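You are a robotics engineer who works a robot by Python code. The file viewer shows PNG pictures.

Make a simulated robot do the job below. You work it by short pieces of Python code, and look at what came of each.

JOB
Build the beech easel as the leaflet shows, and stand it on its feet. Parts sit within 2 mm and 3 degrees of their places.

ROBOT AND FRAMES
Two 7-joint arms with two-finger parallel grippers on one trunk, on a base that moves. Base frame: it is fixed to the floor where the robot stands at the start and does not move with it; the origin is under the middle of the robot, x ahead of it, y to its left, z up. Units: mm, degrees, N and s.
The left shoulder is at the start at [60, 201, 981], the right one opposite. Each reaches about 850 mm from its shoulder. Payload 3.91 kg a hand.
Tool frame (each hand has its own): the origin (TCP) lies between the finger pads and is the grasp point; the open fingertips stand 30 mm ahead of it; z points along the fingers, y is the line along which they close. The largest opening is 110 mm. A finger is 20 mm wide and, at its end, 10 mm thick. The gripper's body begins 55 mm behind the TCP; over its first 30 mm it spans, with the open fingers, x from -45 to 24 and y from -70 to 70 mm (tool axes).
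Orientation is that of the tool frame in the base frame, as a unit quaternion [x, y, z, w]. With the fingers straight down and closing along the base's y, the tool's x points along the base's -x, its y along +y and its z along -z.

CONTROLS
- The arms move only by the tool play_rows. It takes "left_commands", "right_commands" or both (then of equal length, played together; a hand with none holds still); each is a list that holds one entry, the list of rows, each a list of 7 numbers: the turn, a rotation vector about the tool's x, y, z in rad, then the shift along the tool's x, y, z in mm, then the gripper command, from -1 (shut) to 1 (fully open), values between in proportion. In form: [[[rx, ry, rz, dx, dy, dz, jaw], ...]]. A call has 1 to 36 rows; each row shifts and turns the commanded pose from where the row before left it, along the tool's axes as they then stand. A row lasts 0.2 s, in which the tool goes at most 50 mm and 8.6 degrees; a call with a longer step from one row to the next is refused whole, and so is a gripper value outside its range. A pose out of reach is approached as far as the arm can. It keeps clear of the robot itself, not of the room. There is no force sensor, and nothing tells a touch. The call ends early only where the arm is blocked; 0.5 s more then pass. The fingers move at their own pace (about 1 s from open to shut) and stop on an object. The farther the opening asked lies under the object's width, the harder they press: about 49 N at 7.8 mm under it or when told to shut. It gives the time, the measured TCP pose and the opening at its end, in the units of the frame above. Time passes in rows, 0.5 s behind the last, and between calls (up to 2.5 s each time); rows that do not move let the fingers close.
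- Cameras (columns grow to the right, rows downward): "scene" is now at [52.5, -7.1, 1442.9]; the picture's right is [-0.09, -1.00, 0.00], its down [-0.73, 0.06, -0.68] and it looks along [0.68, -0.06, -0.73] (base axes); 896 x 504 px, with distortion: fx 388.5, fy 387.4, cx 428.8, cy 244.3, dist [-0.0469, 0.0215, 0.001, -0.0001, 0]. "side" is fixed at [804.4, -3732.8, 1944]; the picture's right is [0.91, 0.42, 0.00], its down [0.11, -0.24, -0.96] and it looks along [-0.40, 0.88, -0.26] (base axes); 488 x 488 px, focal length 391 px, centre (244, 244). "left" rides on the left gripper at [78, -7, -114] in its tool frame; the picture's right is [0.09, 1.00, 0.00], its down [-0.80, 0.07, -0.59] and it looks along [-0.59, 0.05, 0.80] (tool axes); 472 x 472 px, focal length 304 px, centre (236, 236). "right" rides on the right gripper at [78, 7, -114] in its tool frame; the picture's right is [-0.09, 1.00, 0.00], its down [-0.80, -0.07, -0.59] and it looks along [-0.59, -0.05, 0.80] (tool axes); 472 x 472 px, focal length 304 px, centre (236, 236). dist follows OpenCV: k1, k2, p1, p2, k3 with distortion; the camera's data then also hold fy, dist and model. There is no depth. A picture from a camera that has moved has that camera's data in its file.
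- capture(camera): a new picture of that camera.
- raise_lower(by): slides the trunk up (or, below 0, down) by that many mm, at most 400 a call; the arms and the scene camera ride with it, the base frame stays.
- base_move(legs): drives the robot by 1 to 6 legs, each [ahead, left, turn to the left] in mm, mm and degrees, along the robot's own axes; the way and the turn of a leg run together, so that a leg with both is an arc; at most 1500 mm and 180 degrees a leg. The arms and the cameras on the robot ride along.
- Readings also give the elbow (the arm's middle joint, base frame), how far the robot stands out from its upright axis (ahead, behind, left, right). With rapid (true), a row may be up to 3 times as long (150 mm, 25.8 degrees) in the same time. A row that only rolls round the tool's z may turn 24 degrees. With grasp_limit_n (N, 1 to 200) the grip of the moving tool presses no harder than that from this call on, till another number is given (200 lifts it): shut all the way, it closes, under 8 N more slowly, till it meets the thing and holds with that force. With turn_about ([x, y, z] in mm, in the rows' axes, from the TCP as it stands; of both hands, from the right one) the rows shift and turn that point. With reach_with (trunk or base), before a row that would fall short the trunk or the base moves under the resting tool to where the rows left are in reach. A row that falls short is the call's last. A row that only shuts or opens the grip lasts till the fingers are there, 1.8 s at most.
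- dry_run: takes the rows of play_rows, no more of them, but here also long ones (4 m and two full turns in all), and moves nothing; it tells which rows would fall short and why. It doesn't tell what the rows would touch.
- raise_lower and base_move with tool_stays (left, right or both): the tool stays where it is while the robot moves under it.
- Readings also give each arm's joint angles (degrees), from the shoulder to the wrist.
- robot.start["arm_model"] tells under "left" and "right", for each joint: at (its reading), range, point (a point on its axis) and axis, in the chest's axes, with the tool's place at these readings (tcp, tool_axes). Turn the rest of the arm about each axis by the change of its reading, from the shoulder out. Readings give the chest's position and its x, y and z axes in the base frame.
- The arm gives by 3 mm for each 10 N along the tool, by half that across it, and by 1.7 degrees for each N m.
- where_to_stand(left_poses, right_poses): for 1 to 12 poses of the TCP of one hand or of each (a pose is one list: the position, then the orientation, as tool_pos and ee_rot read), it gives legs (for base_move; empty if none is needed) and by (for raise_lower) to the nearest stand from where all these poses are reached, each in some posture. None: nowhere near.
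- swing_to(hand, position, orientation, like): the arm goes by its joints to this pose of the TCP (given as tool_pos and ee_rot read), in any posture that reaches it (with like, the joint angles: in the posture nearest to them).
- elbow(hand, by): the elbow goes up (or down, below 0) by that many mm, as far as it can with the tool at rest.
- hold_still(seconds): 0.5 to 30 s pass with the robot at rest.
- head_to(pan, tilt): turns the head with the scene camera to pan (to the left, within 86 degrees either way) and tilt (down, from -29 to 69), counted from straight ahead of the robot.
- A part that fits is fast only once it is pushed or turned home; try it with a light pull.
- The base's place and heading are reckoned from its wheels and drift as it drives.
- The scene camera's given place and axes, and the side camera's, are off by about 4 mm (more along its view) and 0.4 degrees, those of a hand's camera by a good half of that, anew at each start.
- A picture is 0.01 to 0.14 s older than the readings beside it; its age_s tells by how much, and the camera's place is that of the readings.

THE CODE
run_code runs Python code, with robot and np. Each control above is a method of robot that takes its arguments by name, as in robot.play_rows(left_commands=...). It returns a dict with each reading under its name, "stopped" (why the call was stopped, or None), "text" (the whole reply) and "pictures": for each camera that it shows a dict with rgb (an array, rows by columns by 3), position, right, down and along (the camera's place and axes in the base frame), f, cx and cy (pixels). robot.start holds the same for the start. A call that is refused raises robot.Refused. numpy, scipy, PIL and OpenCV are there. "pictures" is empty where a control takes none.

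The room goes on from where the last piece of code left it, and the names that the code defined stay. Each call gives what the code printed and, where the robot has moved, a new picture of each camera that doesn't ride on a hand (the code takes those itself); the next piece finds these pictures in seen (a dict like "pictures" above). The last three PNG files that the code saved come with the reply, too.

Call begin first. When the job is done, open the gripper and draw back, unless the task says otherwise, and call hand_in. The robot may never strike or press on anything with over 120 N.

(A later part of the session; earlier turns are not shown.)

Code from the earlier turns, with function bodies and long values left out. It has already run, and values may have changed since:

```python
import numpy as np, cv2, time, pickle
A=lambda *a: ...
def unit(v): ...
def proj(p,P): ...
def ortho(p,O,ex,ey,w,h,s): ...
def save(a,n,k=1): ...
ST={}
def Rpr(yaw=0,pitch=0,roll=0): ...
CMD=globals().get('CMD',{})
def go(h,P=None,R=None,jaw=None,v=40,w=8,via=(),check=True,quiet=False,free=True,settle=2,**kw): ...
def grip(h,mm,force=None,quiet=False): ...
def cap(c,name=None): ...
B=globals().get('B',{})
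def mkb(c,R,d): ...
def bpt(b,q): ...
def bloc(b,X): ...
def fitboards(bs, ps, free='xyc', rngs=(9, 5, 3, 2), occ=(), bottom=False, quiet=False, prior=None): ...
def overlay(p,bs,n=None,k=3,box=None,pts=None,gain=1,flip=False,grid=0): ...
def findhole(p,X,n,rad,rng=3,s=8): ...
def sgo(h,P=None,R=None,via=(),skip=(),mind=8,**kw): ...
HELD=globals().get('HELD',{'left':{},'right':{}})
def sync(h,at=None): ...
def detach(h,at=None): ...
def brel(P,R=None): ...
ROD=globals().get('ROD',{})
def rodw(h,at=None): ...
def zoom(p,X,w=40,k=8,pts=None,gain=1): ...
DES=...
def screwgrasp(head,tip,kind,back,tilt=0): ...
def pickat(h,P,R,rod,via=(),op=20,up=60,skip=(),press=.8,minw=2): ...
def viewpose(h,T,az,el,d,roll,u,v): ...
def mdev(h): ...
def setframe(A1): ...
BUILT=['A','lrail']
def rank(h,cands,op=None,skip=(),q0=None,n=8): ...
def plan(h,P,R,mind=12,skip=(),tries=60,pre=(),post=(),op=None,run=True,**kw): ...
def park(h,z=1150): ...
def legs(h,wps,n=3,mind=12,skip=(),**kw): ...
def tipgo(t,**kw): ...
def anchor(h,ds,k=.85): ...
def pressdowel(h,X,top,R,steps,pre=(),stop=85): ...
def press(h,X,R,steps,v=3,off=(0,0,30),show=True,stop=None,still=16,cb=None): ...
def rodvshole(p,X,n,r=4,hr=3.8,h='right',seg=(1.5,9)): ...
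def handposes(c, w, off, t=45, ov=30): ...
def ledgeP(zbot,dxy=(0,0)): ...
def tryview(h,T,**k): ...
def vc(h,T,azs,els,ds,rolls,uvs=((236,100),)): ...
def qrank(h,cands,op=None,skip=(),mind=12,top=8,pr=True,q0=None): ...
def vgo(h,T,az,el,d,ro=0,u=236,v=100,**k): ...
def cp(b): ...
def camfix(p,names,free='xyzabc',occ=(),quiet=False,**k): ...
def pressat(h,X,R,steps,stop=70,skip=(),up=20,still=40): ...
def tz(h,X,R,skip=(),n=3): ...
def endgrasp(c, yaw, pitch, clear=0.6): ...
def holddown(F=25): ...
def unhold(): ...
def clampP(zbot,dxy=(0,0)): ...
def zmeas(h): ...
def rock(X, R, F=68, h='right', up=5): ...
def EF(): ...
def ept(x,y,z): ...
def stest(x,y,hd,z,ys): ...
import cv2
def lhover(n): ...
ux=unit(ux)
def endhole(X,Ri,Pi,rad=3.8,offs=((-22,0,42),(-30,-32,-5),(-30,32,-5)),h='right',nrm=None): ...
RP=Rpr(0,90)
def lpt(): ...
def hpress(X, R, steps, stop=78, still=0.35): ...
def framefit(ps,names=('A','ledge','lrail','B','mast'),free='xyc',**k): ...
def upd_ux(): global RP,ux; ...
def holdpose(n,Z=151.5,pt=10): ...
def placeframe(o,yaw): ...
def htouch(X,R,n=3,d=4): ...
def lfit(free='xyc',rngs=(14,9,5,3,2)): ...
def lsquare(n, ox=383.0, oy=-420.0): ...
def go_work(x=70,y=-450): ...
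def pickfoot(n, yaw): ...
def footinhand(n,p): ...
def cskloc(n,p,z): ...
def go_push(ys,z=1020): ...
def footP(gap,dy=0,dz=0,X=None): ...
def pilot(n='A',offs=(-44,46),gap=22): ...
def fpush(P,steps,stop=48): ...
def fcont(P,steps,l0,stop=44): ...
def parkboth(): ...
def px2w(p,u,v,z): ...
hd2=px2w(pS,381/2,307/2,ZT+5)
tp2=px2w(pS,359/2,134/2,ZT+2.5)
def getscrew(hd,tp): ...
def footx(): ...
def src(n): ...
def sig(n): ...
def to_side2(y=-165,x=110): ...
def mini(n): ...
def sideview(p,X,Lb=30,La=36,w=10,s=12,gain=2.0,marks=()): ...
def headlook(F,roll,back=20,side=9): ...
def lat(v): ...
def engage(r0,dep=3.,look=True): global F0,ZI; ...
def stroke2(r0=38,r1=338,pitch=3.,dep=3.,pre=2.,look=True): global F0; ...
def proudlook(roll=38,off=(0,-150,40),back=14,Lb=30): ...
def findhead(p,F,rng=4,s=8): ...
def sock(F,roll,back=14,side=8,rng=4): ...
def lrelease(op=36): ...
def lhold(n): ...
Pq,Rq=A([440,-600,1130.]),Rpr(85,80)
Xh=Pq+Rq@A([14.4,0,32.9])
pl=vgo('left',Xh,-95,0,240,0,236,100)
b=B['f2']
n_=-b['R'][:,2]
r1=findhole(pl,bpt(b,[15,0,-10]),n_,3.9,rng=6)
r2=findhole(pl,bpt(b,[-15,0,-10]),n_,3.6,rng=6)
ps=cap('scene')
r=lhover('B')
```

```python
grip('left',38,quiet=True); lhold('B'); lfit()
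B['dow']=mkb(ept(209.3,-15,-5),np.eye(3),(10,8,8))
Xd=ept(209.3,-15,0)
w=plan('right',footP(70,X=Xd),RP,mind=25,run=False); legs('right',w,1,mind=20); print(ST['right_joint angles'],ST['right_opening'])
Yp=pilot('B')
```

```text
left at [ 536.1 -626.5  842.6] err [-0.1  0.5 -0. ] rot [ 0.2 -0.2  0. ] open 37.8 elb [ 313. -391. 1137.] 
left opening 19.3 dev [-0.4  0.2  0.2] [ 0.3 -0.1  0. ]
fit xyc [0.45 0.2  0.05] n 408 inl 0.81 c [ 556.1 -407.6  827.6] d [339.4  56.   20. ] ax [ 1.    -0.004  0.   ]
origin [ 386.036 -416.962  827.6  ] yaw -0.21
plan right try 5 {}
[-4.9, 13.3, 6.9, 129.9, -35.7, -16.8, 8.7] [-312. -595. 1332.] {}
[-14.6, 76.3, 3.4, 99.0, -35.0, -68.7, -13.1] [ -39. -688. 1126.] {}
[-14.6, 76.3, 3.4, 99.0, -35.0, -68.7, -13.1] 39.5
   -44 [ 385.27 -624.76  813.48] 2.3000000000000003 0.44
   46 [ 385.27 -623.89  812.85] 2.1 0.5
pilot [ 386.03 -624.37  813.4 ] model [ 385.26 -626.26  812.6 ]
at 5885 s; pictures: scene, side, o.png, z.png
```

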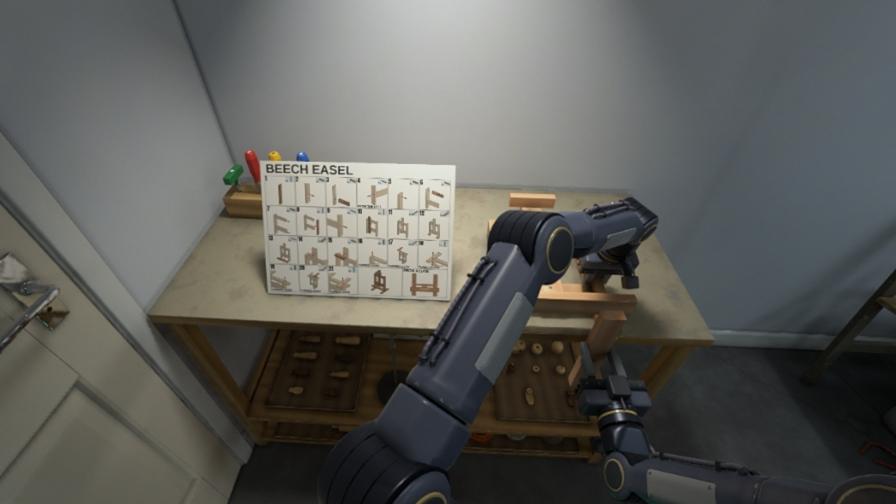

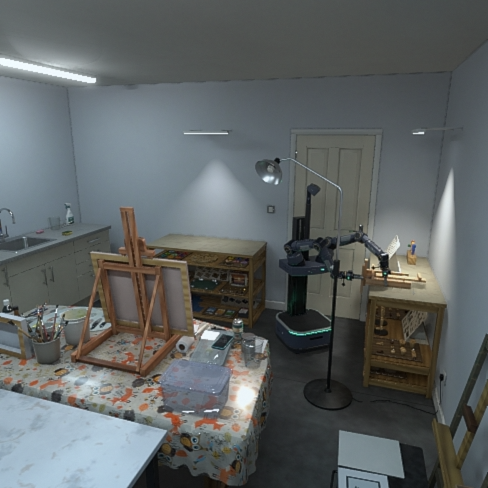

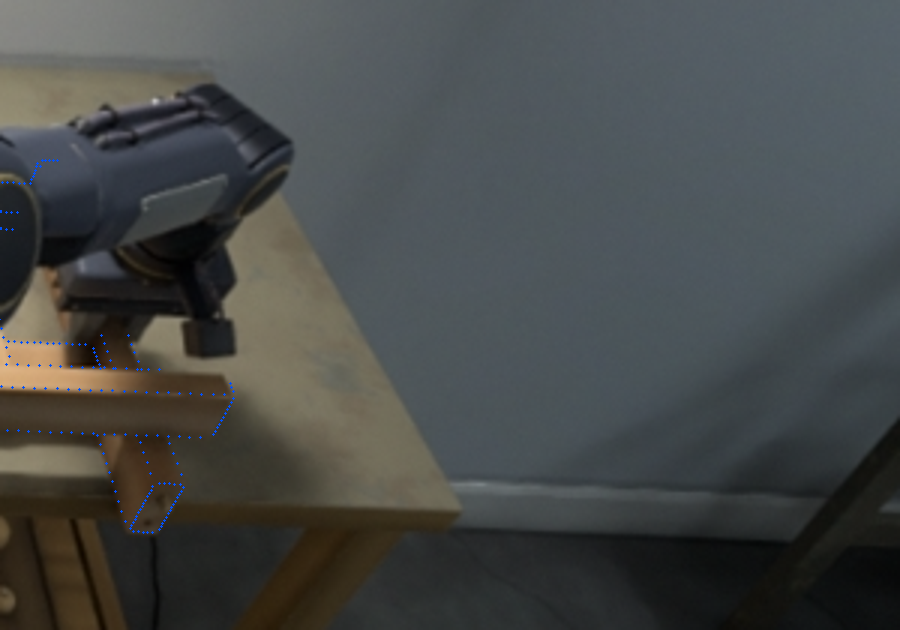

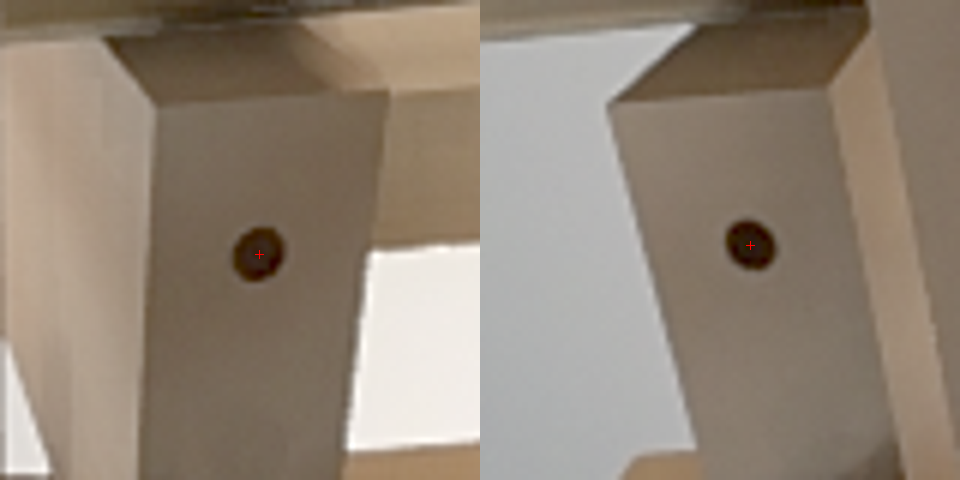

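```python
Xd=Yp+A([0,0,29.9]); Pf=footP(10.2,X=Xd)
go('right',footP(22,X=Xd),RP,v=15,quiet=True)
l0=lpt()
out=fpush(Pf,(-1,1,3,5,8,11,14),stop=27)
```

```text
cmd -1 went -0.7 F~-1 left 0.1 net -0.8 lat [0.9 0.4] rot [-0.2 -0.2 -0.4] Lrot [ 0.3 -0.1 -0.1]
cmd 1 went 0.7 F~1 left 0.1 net 0.6 lat [-1.1  0.5] rot [-0.2 -0.1  0.1] Lrot [ 0.3 -0.1 -0.1]
cmd 3 went 1.5 F~5 left 0.2 net 1.3 lat [-0.8  0.6] rot [-0.1  0.1  0.1] Lrot [ 0.4 -0.2  0. ]
cmd 5 went 4.4 F~2 left 0.1 net 4.4 lat [-1.2 -0.7] rot [-0.1  0.2  0.2] Lrot [ 0.4 -0.2  0. ]
cmd 8 went 4.7 F~11 left 0.6 net 4.2 lat [-1.4 -1. ] rot [-0.1  0.   0.5] Lrot [ 0.4 -0.2  0. ]
cmd 11 went 7.2 F~13 left 1.8 net 5.3 lat [-0.8 -0.8] rot [-0.1  0.   0.3] Lrot [ 0.4 -0.2  0.2]
cmd 14 went 9.2 F~16 left 2.9 net 6.3 lat [-0.3  0.5] rot [-0.1  0.   0.5] Lrot [ 0.5 -0.2  0.3]
at 5894 s; pictures: scene, side
```

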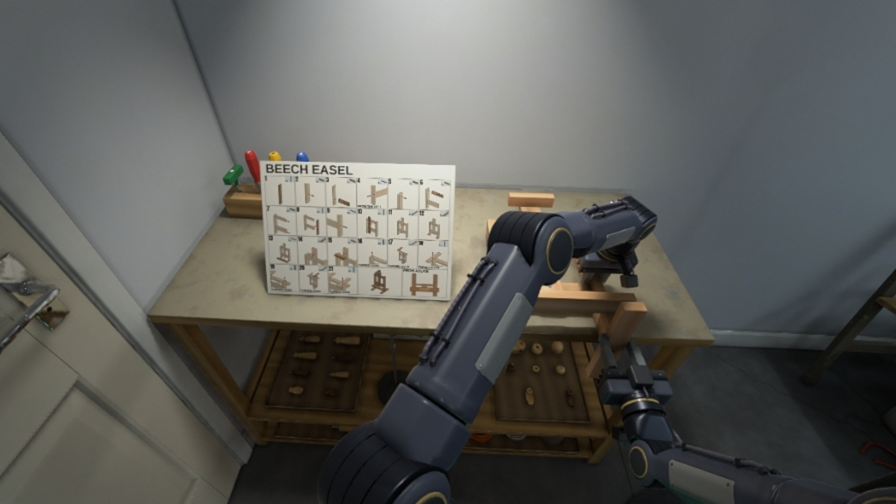

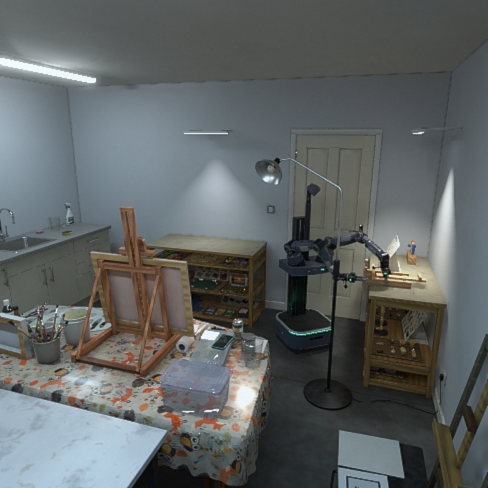

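```python
out=fcont(Pf,(17,20,23,26,29,32),l0,stop=40)
s,w,F,dl=out[-1]
go('right',Pf+ux*(w-dl+2.5),RP,v=5,free=False); print(lpt()-l0)
p=cap('right'); lc=cskloc('f2',p,22.9)
r=fitboards([cp(B[k]) for k in BUILT],[cap('left'),cap('scene')],free='xyc')
```

```text
cmd 17 went 10.8 F~21 left 3.2 net 7.5 lat [-1.  -0.2] rot [-0.2 -0.1  0.4] Lrot [ 0.5 -0.2  0.3]
cmd 20 went 13.1 F~23 left 4.4 net 8.7 lat [-1.1 -0.7] rot [-0.1 -0.2  0.5] Lrot [ 0.4 -0.2  0.4]
cmd 23 went 14.9 F~27 left 4.9 net 10.0 lat [-1.   0.3] rot [-0.1 -0.2  0.6] Lrot [ 0.4 -0.3  0.6]
cmd 26 went 16.5 F~32 left 7.5 net 9.0 lat [-1.4 -0.7] rot [-0.1 -0.2  0.8] Lrot [ 0.4 -0.4  0.7]
cmd 29 went 17.3 F~39 left 8.8 net 8.5 lat [-1.1 -0.4] rot [-0.2 -0.1  0.9] Lrot [ 0.4 -0.3  0.9]
cmd 32 went 19.5 F~42 left 10.0 net 9.4 lat [-1.   0.5] rot [-0.2 -0.1  0.9] Lrot [ 0.4 -0.4  1. ]
None
right at [ 355.5 -624.6  843.2] err [ 0.6 -0.4  0.5] rot [-0.1 -0.2 -0. ] open 39.5 elb [ -13. -665. 1104.] 
[ 2.628  1.369 -1.406]
csk [29.126 -0.626 12.9  ] 4.6000000000000005 0.2721138127725568
fit xyc [1.64 1.77 0.29] n 378 inl 0.79 c [ 557.7 -405.8  827.6] d [339.4  56.   20. ] ax [1.    0.001 0.   ]
at 5900 s; pictures: scene, side, z.png
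```

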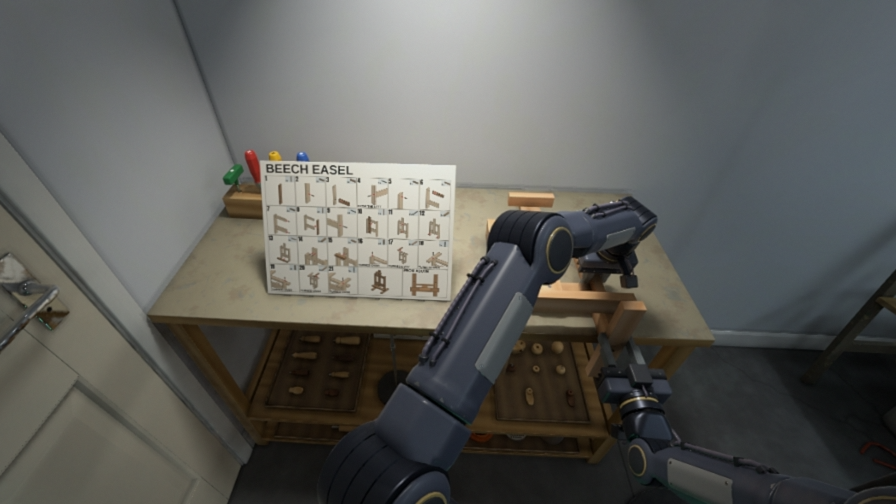

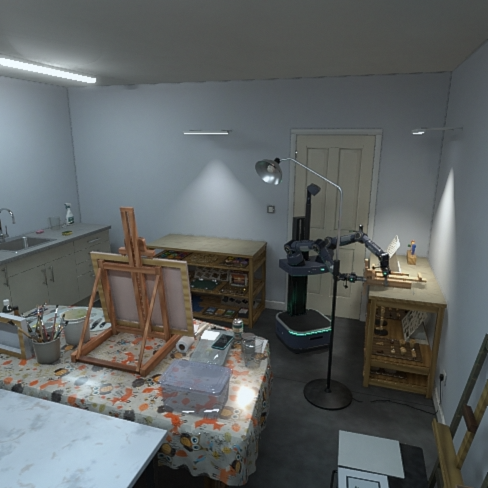

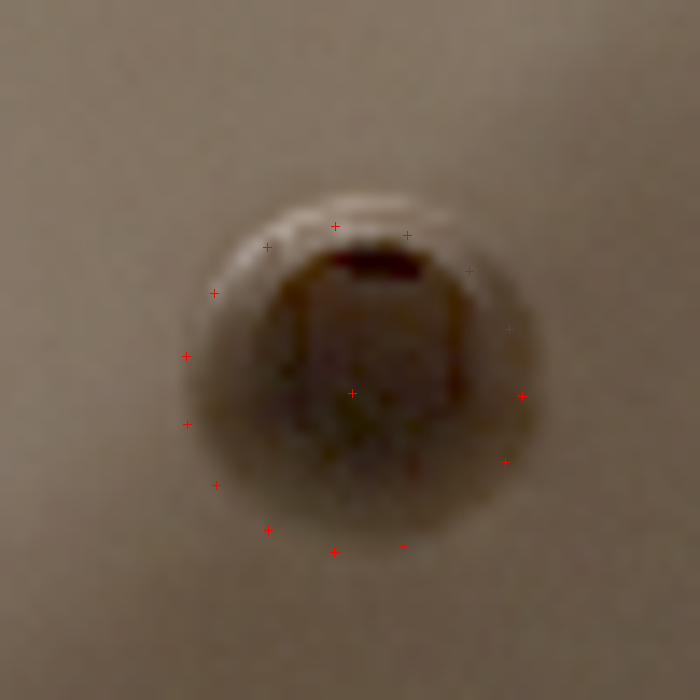

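```python
grip('right',56); detach('right')
Pc=CMD['right'][0]; go('right',Pc-ux*60,RP,v=15,quiet=True)
setframe(r[0]); upd_ux()
DES['f2']={'c':A([209.3,0,-10.]),'R':DES['f1']['R'].copy(),'d':DES['f1']['d'].copy()}
if 'f2' not in BUILT: BUILT.append('f2')
B.pop('dow',None); o,Rm=EF(); B['f2']={'c':o+Rm@DES['f2']['c'],'R':Rm@DES['f2']['R'],'d':DES['f2']['d'].copy()}
print(B['f2'],B['f1'])
Ff=ept(209.3,15,-20)+A([0,1,.6]); yw=np.degrees(np.arctan2(ux[1],ux[0]))
p=vgo('right',Ff,yw,0,185,0,236,80)
save(zoom(p,Ff,22,16,pts=[Ff,Ff+ux*20],gain=2.5),'z.png')
r=fitboards([cp(B[k]) for k in BUILT],[p],free='xyz'); overlay(p,r,'o.png',k=2,gain=1.5)
```

```text
right opening 55.5 dev [ 1.  -0.7  0.5] [-0.1 -0.1  0.1]
{'c': array([ 378.026, -625.371,  827.6  ]), 'R': array([[ 0.   , -0.001, -1.   ],
       [ 0.   ,  1.   , -0.001],
       [ 1.   ,  0.   ,  0.   ]]), 'd': array([237.637,  40.049,  20.   ])} {'c': array([ 378.016, -406.07 ,  827.6  ]), 'R': array([[ 0.   , -0.001, -1.   ],
       [ 0.   ,  1.   , -0.001],
       [ 1.   ,  0.   ,  0.   ]]), 'd': array([237.637,  40.049,  20.   ])}
plan right try 0 {'f2': (29, 'hand')}
fit xyz [0.94 1.79 0.6 ] n 260 inl 0.92 c [ 558.7 -404.   828.2] d [339.4  56.   20. ] ax [1.    0.001 0.   ]
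at 5904 s; pictures: scene, side, z.png, o.png
```

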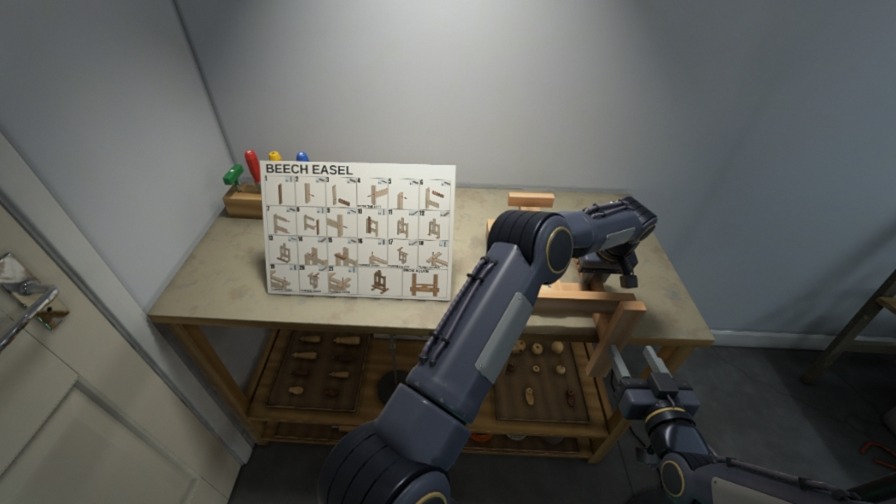

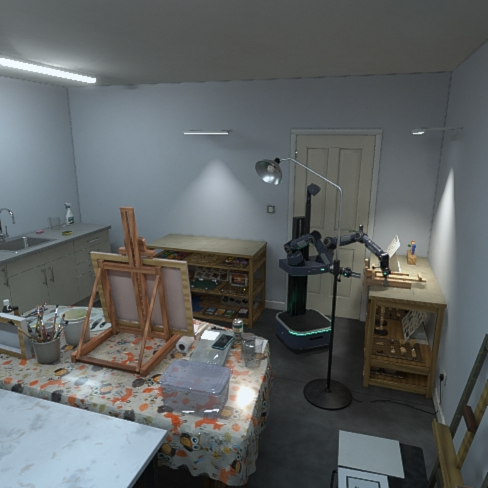

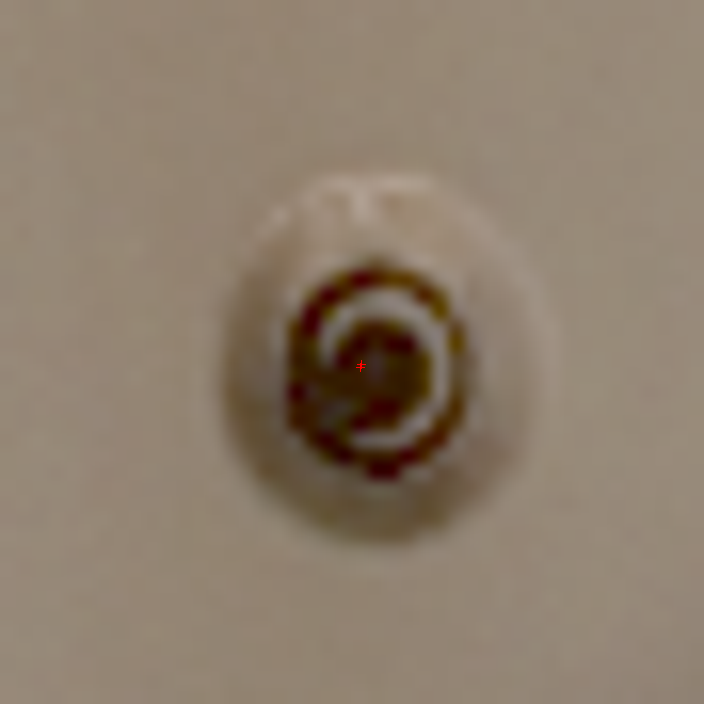

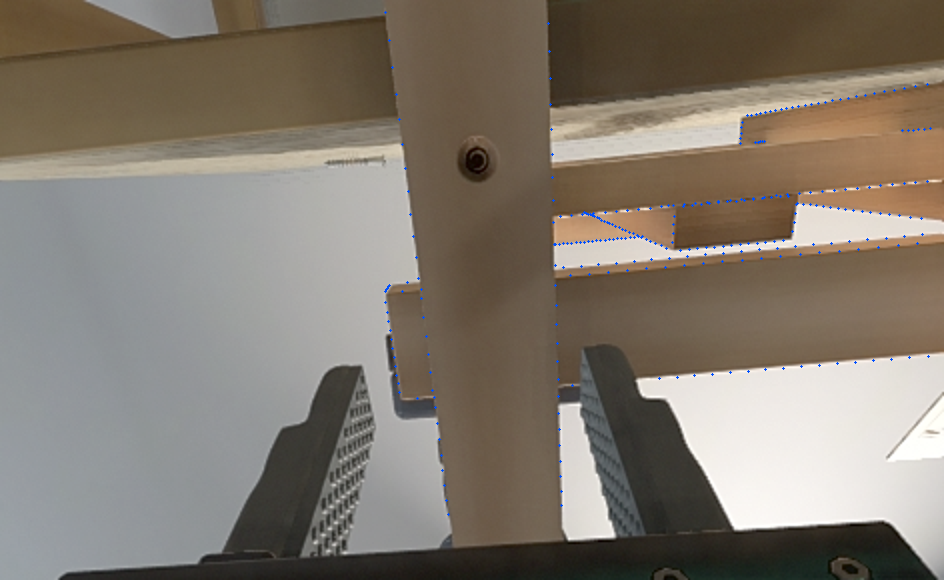

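```python
J=ept(219.3,0,0)+A([.5,1,0])
cs=qrank('right',vc('right',J,(90,),(5,15,25),(200,240),(0,-30,30),((236,100),(160,100),(310,100))),mind=30,top=6)
```

```text
0 of 54
at 5904 s; pictures: none, as the robot has not moved
```

```python
Pc,Rc=CMD['right']; sgo('right',Pc+A([-110,-60,30]),Rc,quiet=True,mind=15)
lrelease(40); lfit(); J=ept(209.3,-28,0)
cs=qrank('left',vc('left',J,(-90,),(35,50,65),(220,260),(0,-30,30,60),((236,100),(160,100),(310,100))),mind=30,top=8)
```

```text
left opening 39.7 dev [ 0.  -0.5 -1.5] [-0.   0.1  0. ]
fit xyc [ 0.31  0.34 -0.26] n 691 inl 0.84 c [ 558.  -405.5  827.6] d [339.4  56.   20. ] ax [ 1.    -0.003  0.   ]
origin [ 387.994 -414.957  827.6  ] yaw -0.18
(-90, 35, 260, 0, 236, 100) 33 {'f2': (33, 'hand'), 'f1': (33, 'hand'), 'ledge': (44, 'hand')} [28, 20, 13, 102, 25, 32, -80]
(-90, 35, 260, 0, 160, 100) 30 {'f1': (30, 'hand'), 'f2': (32, 'hand'), 'ledge': (48, 'hand')} [30, 19, 16, 106, 11, 17, -65]
(-90, 35, 260, 30, 310, 100) 30 {'f1': (30, 'hand'), 'f2': (32, 'hand'), 'ledge': (71, 'hand')} [27, 18, 14, 108, 21, 35, -104]
(-90, 35, 260, 60, 236, 100) 32 {'f1': (32, 'hand'), 'f2': (34, 'hand'), 'ledge': (75, 'hand')} [56, 20, 48, 122, -13, 3, -103]
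(-90, 35, 260, 60, 160, 100) 33 {'f1': (33, 'hand'), 'f2': (42, 'hand'), 'ledge': (73, 'hand')} [6, 15, -11, 125, -54, -25, -54]
(-90, 35, 260, 60, 310, 100) 32 {'f1': (32, 'hand'), 'f2': (51, 'hand'), 'ledge': (79, 'hand')} [34, 16, 23, 118, 11, 19, -124]
(-90, 50, 260, -30, 160, 100) 34 {'f2': (34, 'hand'), 'ledge': (43, 'hand'), 'f1': (86, 'hand')} [11, 27, 1, 85, -7, 47, -18]
(-90, 50, 260, 60, 310, 100) 32 {'f2': (32, 'hand'), 'f1': (78, 'hand'), 'ledge': (86, 'hand')} [11, 18, 11, 106, -16, 38, -90]
8 of 72
at 5909 s; pictures: scene, side, o.png
```

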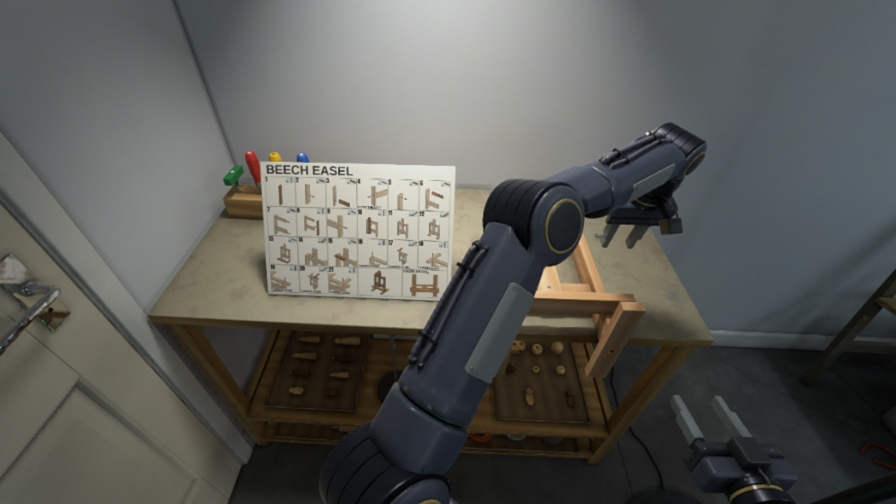

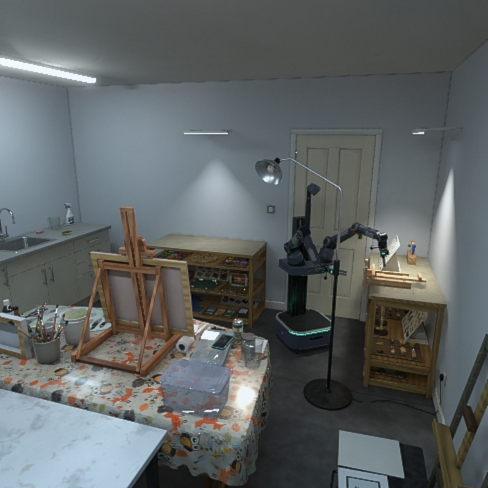

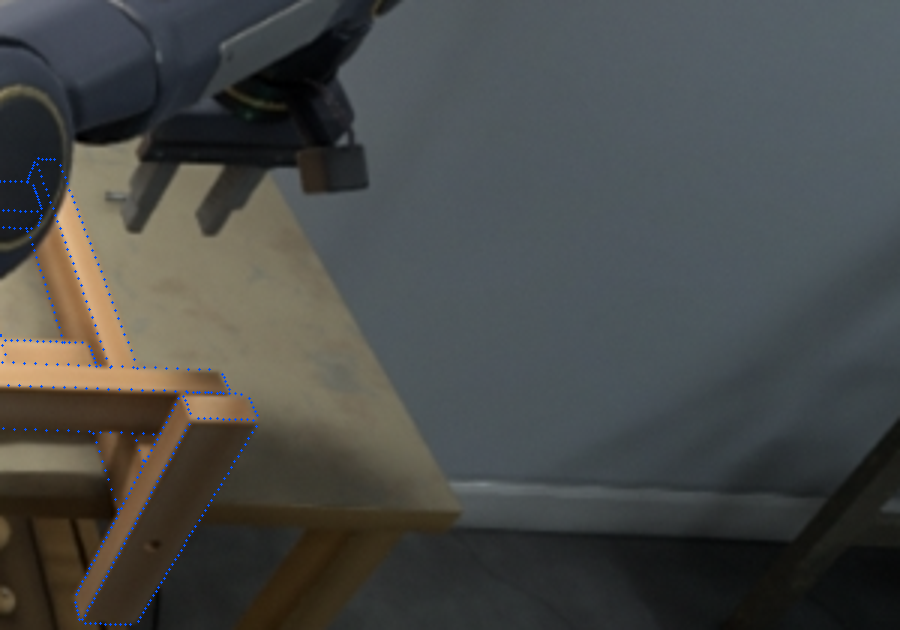

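```python
Jv=J+ux*1.5
P,R=viewpose('left',Jv,-90,52,285,-30,160,100)
_=plan('left',P,R,mind=28); pl=cap('left'); print(pl['position'],J)
save(zoom(pl,ept(209.3,0,0),45,10,pts=[ept(199.3,-28,0),ept(219.3,-28,0),ept(199.3,28,0)],gain=1.4),'z.png')
```

```text
plan left try 0 {}
[ 390.919 -450.315 1078.96 ] [ 387.349 -624.256  855.6  ]
at 5911 s; pictures: scene, side, z.png
```

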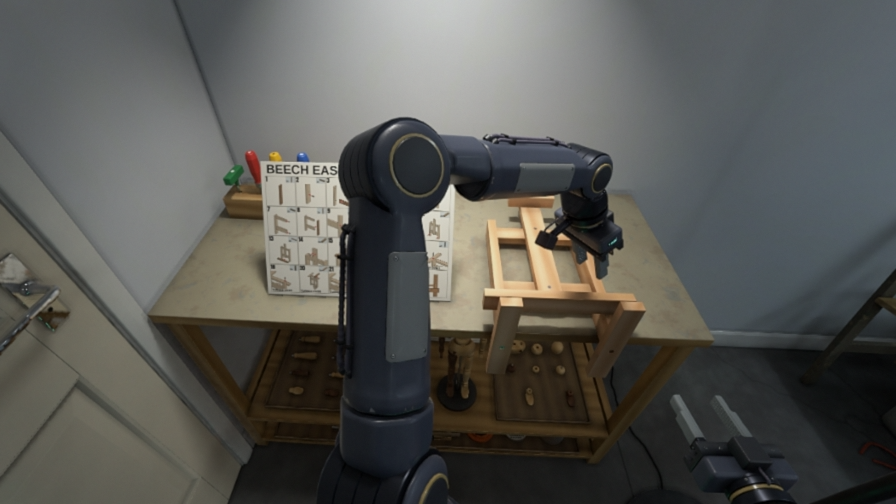

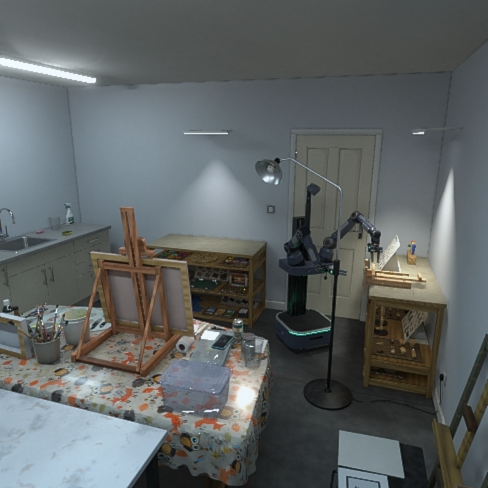

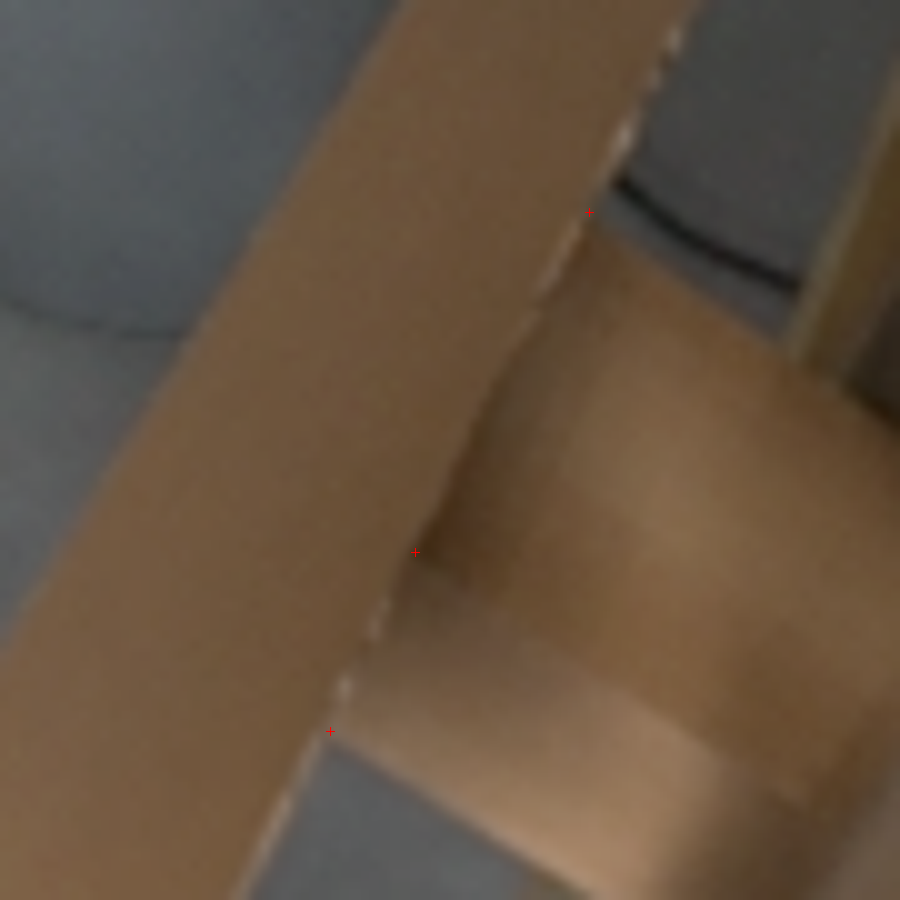

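```python
parkboth(); go_work(75,-450)
ps=cap('scene'); r=fitboards([cp(B[k]) for k in BUILT],[ps],free='xyc'); setframe(r[0]); upd_ux(); print(EF()[0],ux)
print(hd2,tp2); save(zoom(ps,(hd2+tp2)/2,30,12,pts=[hd2,tp2]),'s.png')
_=plan('right',A([640,-740,960]),Rpr(0,0),mind=25); anchor('right',[mdev('right')],.7)
P_,R_,rod_=screwgrasp(hd2[:2],tp2[:2],'C',3.5,20); print(P_,R_.round(2),rod_)
_=rank('right',[((0,),P_,R_)],op=20,skip=('table',))
```

```text
plan left try 0 {}
left home None [-11.9, -9.5, 10.0, 92.9, -20.8, 94.0, 18.1]
plan right try 0 {}
plan right try 0 {}
right home None [-15.1, -9.2, 7.5, 92.8, -21.3, 94.0, 18.7]
base (array([  81. , -453.8]), np.float64(-0.0), 1130.8)
register n 276 shift [-2.74  4.39  0.16] med res 0.23
register n 276 shift [-0.03  0.03 -0.  ] med res 0.23
(array([  78.2, -449.4]), np.float64(0.15), 1130.8)
fit xyc [-0.99  1.29  0.01] n 738 inl 0.92 c [ 557.  -404.2  827.6] d [339.4  56.   20. ] ax [ 1.    -0.003  0.   ]
[ 387.009 -413.687  827.6  ] [ 1.    -0.003  0.   ]
[ 738.128 -695.511  804.8  ] [ 738.039 -745.676  802.3  ]
plan right try 0 {}
[ 738.123 -698.23   831.411] [[ 0.    1.   -0.  ]
 [ 0.94 -0.   -0.34]
 [-0.34  0.   -0.94]] {'tip': array([-34.836,  -0.   ,  42.772]), 'u': array([-0.928, -0.   ,  0.373]), 'L': 50, 'r': 3.5}
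right (0,) 0.0 {'clamp': (22, 'hand'), 'B': (30, 'hand'), 'mast': (46, 'hand')} [-1, 81, -8, 41, -37, 64, 108] [472, -662, 1184]
at 5939 s; pictures: scene, side, s.png
```

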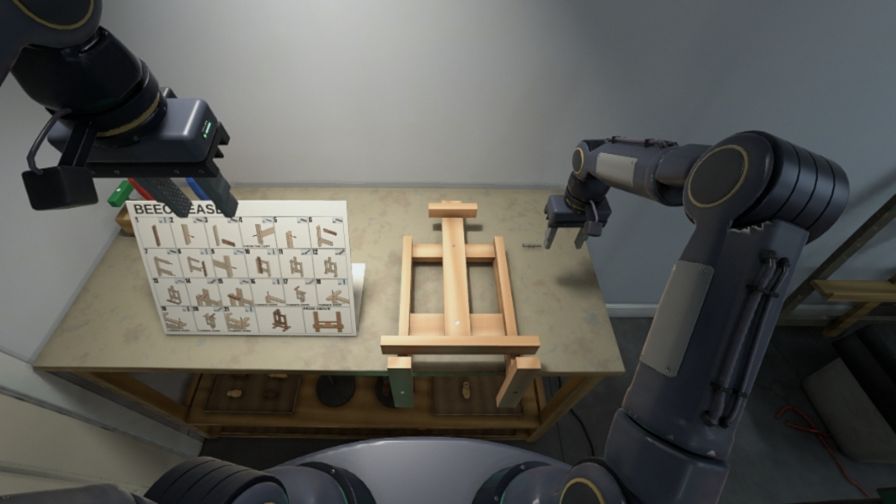

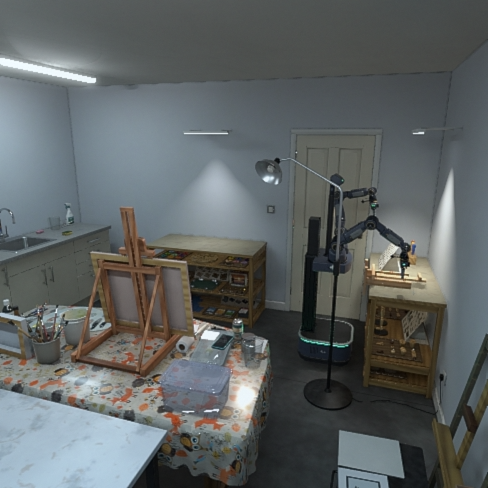

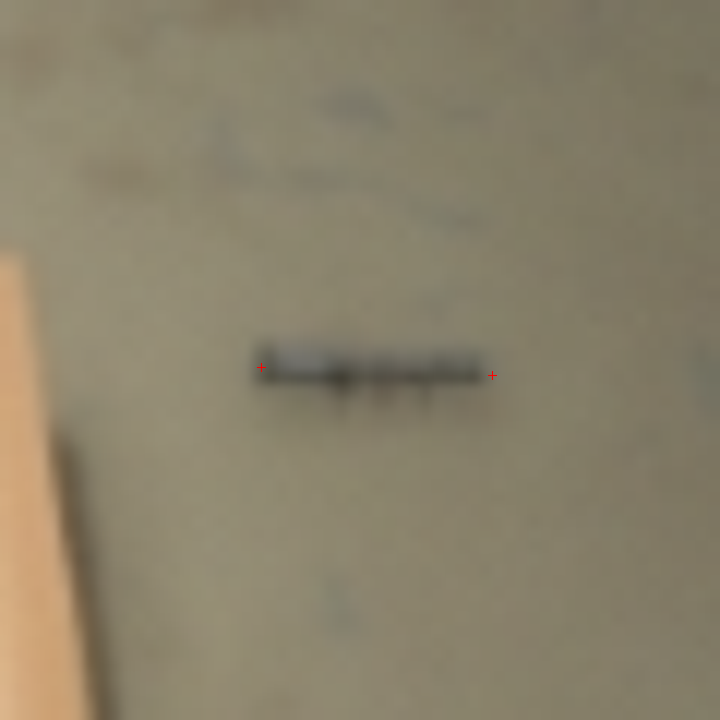

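```python
grip('right',20,quiet=True)
_=plan('right',P_+A([0,0,45]),R_,op=20,pre=[(A([P_[0]-50,P_[1]-20,1000]),Rpr(-45,5))],mind=15)
anchor('right',[mdev('right')],0.7)
p=cap('right'); save(zoom(p,(hd2+tp2)/2,w=45,k=9,pts=[hd2,tp2],gain=1.5),'z.png'); print(proj(p,hd2),proj(p,tp2),proj(p,(hd2+tp2)/2))
a_=ortho(p,A([738-12,-690,803.5]),A([0,-1.,0]),A([1.,0,0]),62,24,14); a_=np.ascontiguousarray(np.clip(a_*1.5,0,255).astype(np.uint8))
for k in range(0,62,5): cv2.line(a_,(k*14,0),(k*14,12),(255,255,0),1); cv2.putText(a_,str(-690-k),(k*14-15,26),0,.4,(255,255,0),1)
cv2.line(a_,(0,168),(868,168),(255,0,0),1); save(a_,'a.png')
```

```text
plan right try 0 {}
[[229.927 124.857]] [[236.907 182.388]] [[233.796 156.743]]
at 5943 s; pictures: scene, side, z.png, a.png
```

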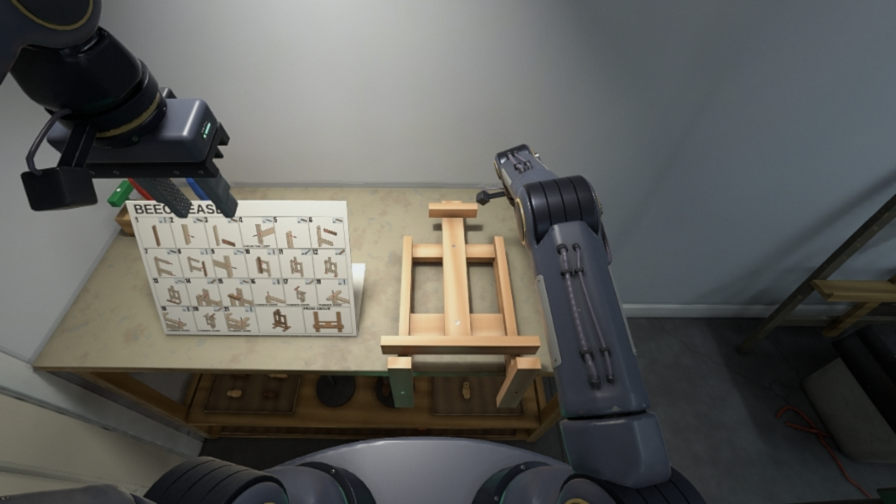

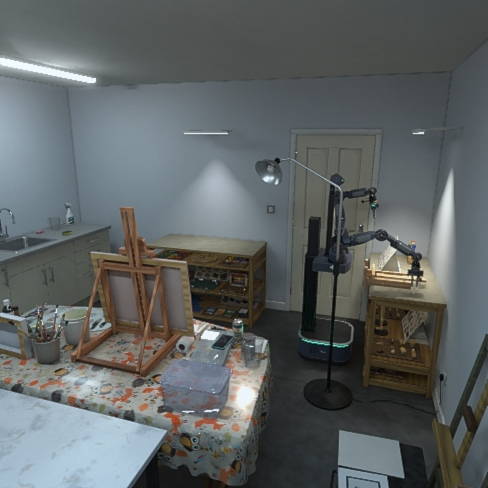

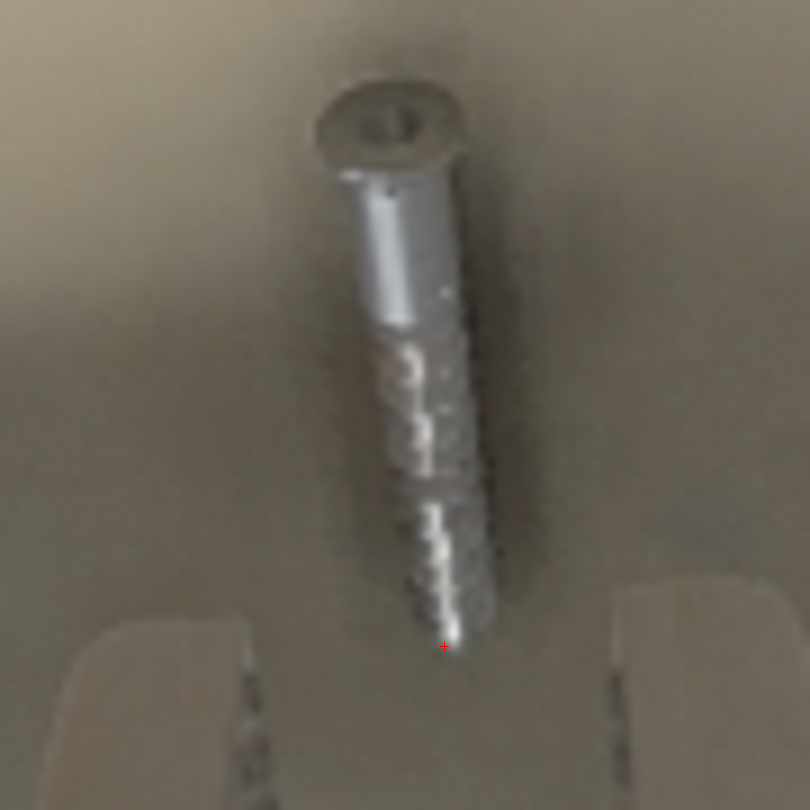

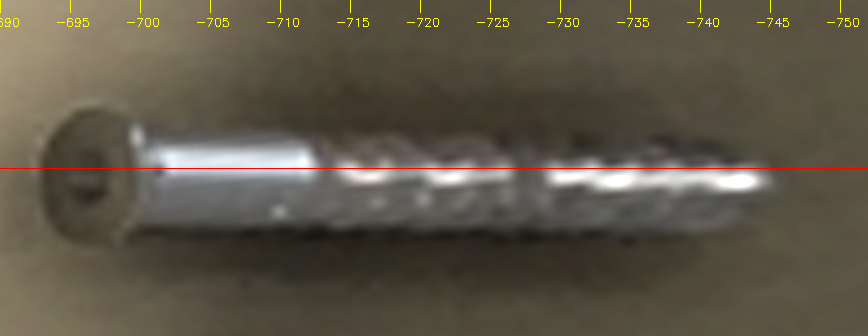

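```python
hd2=hd2+A([.65,0,0]); tp2=tp2+A([.9,0,0])
P_,R_,rod_=screwgrasp(hd2[:2],tp2[:2],'C',3.5,20)
pickat('right',P_,R_,rod_,up=60)
p=cap('right'); t,u=rodw('right',p['right_pose']); print(ST['right_opening'],ROD['right'])
save(zoom(p,t-u*25,w=60,k=7,pts=[t,t-u*50],gain=1.5),'z.png')
```

```text
pick dev [-0.1  0.   0.6] width 8.3 8.3
8.3 {'tip': array([-34.836,  -0.   ,  42.772]), 'u': array([-0.928,  0.   ,  0.373]), 'L': 50, 'r': 3.5}
at 5949 s; pictures: scene, side, z.png
```

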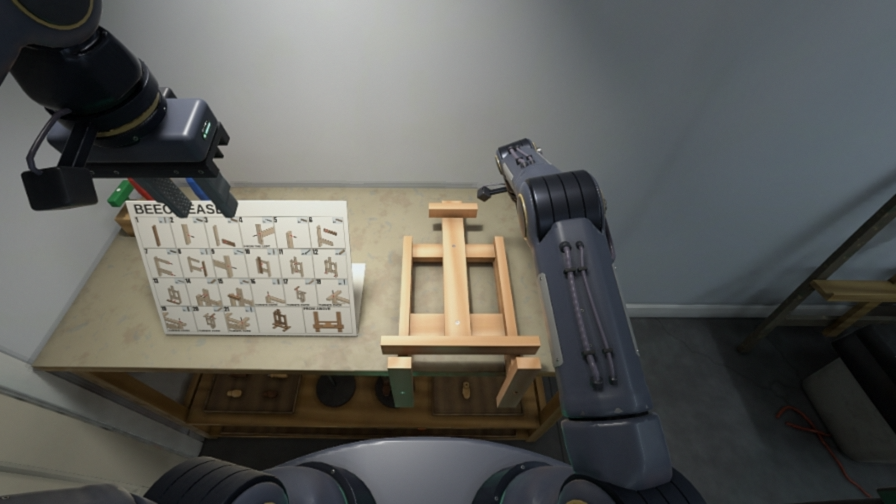

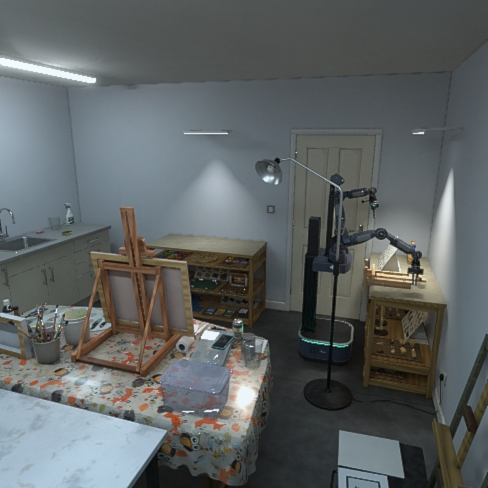

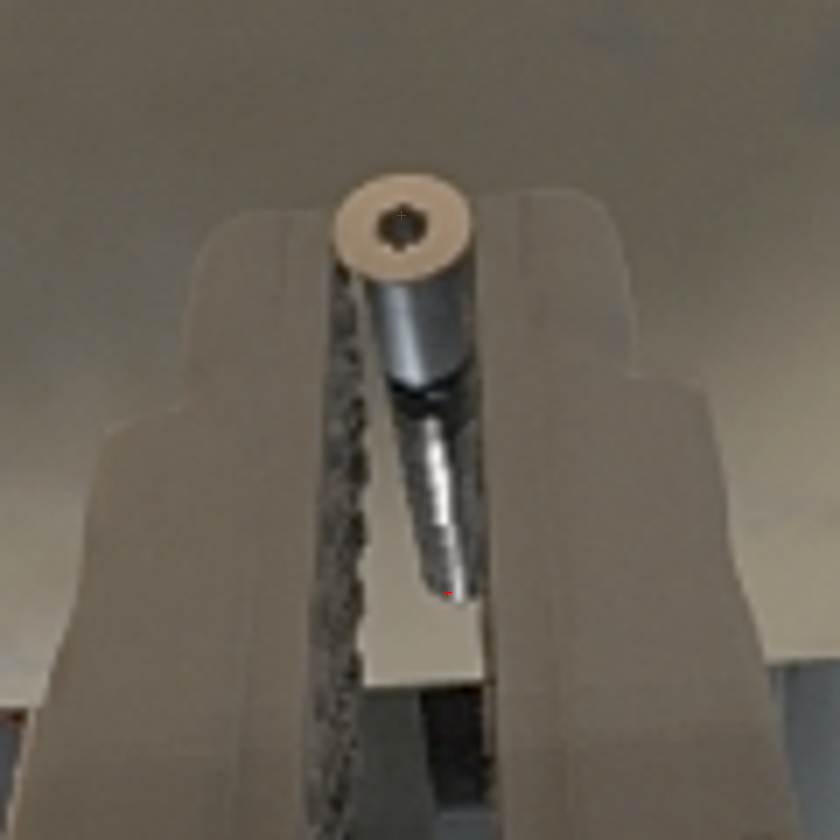

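```python
go('right',P_+A([0,0,6]),R_,v=10,quiet=True); go('right',P_+A([0,0,.3]),R_,v=2,free=False)
grip('right',20); HELD['right']={}
go('right',P_+A([0,0,45]),R_,v=10,quiet=True); anchor('right',[mdev('right')],0.7)
def scrview():
    p=cap('right'); a_=ortho(p,A([738-12,-690,804.3]),A([0,-1.,0]),A([1.,0,0]),62,24,14); a_=np.ascontiguousarray(np.clip(a_*1.5,0,255).astype(np.uint8))
    for k in range(0,62,5): cv2.line(a_,(k*14,0),(k*14,12),(255,255,0),1); cv2.putText(a_,str(-690-k),(k*14-15,26),0,.4,(255,255,0),1)
    cv2.line(a_,(0,168),(868,168),(255,0,0),1); return a_
save(scrview(),'a.png'); mini('screwgrasp')
```

```text
right at [ 736.9 -698.5  832.1] err [-1.9 -0.3  0.4] rot [ 0.2  0.1 -0.1] open 8.3 elb [ 468. -617. 1188.] 
right opening 20.4 dev [-0.6  0.5  0.1] [-0.4  0.1 -0. ]
screwgrasp: (50, 5, 3.5) (35, 4, 2) ('C', 'W') <build_con> kind [] <unpack_se> =>('L', 'rh'); =>r; A <build_lis> head <list_exte> ZT <list_appe> call6 call0 =>head; A <build_lis> tip <list_exte> ZT <list_appe> call6 call0 =>tip; unit ('tip', 'head') - call1 =>('u', 'head'); tip + 2 / =>c; rodgrasp ('c', 'u') ('tilt', 'L') ('r', 'back') -1 call7 <unpack_se> =>('P', 'R'); =>('rod', 'rh'); r - L 5 - / =>sl; unit u 0 0 sl <build_lis> - call1 =>('u3', 'c'); ('u', 'L') * 2 / + 0 0 ('rh', 'sl') L * - <build_lis> + =>t3; R .T ('t3', 'P') - @ rod tip =>None; R .T u3 @ rod u =>None; ('P', 'R') rod <build_tup> <return_va>
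at 5955 s; pictures: scene, side, a.png
```

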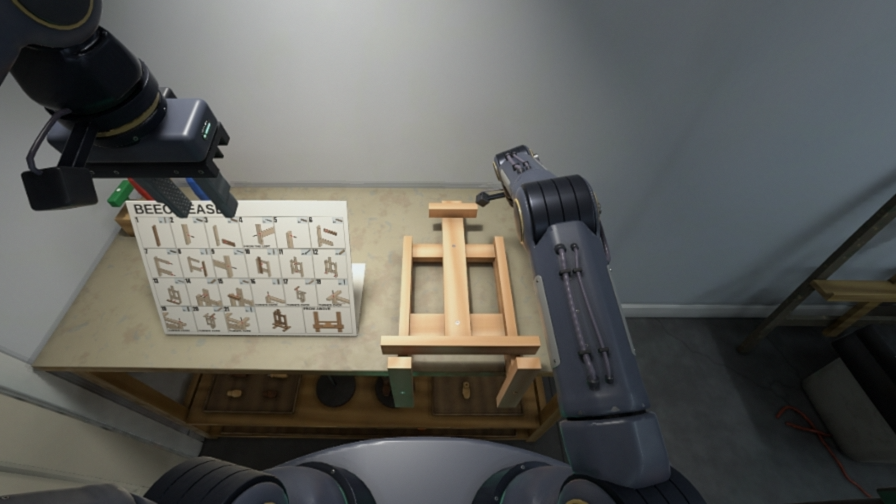

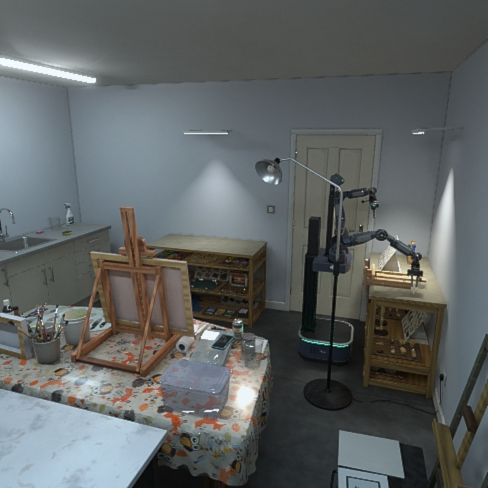

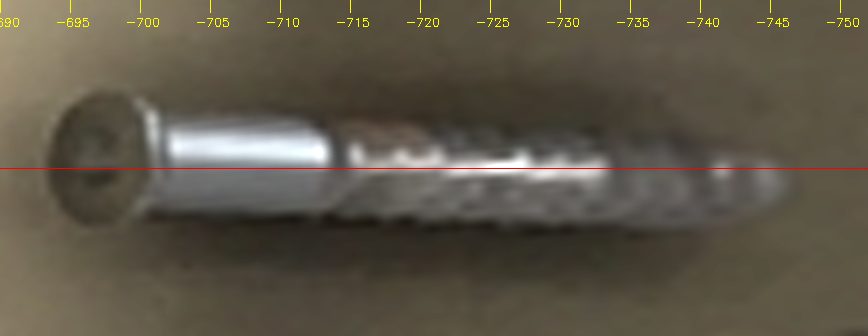

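```python
hd2=A([737.35,-696.5,804.8]); tp2=A([738.9,-746.5,802.3]); ud=unit((tp2-hd2)*A([1,1,0]))
P_,R_,rod_=screwgrasp((hd2+ud*2)[:2],(tp2+ud*2)[:2],'C',3.5,20)
rod_['tip']=rod_['tip']-R_.T@ud*2
go('right',P_+A([0,0,40]),R_,v=10,quiet=True); anchor('right',[mdev('right')],0.5)
pickat('right',P_,R_,rod_,up=60)
p=cap('right'); t,u=rodw('right',p['right_pose']); print(ST['right_opening'],ROD['right'])
save(zoom(p,t-u*25,w=60,k=7,pts=[t,t-u*50],gain=1.5),'z.png')
```

```text
pick dev [-0.1 -1.   1.3] width 5.3 5.3
5.3 {'tip': array([-32.956,   0.   ,  42.088]), 'u': array([-0.928, -0.   ,  0.373]), 'L': 50, 'r': 3.5}
at 5961 s; pictures: scene, side, z.png
```

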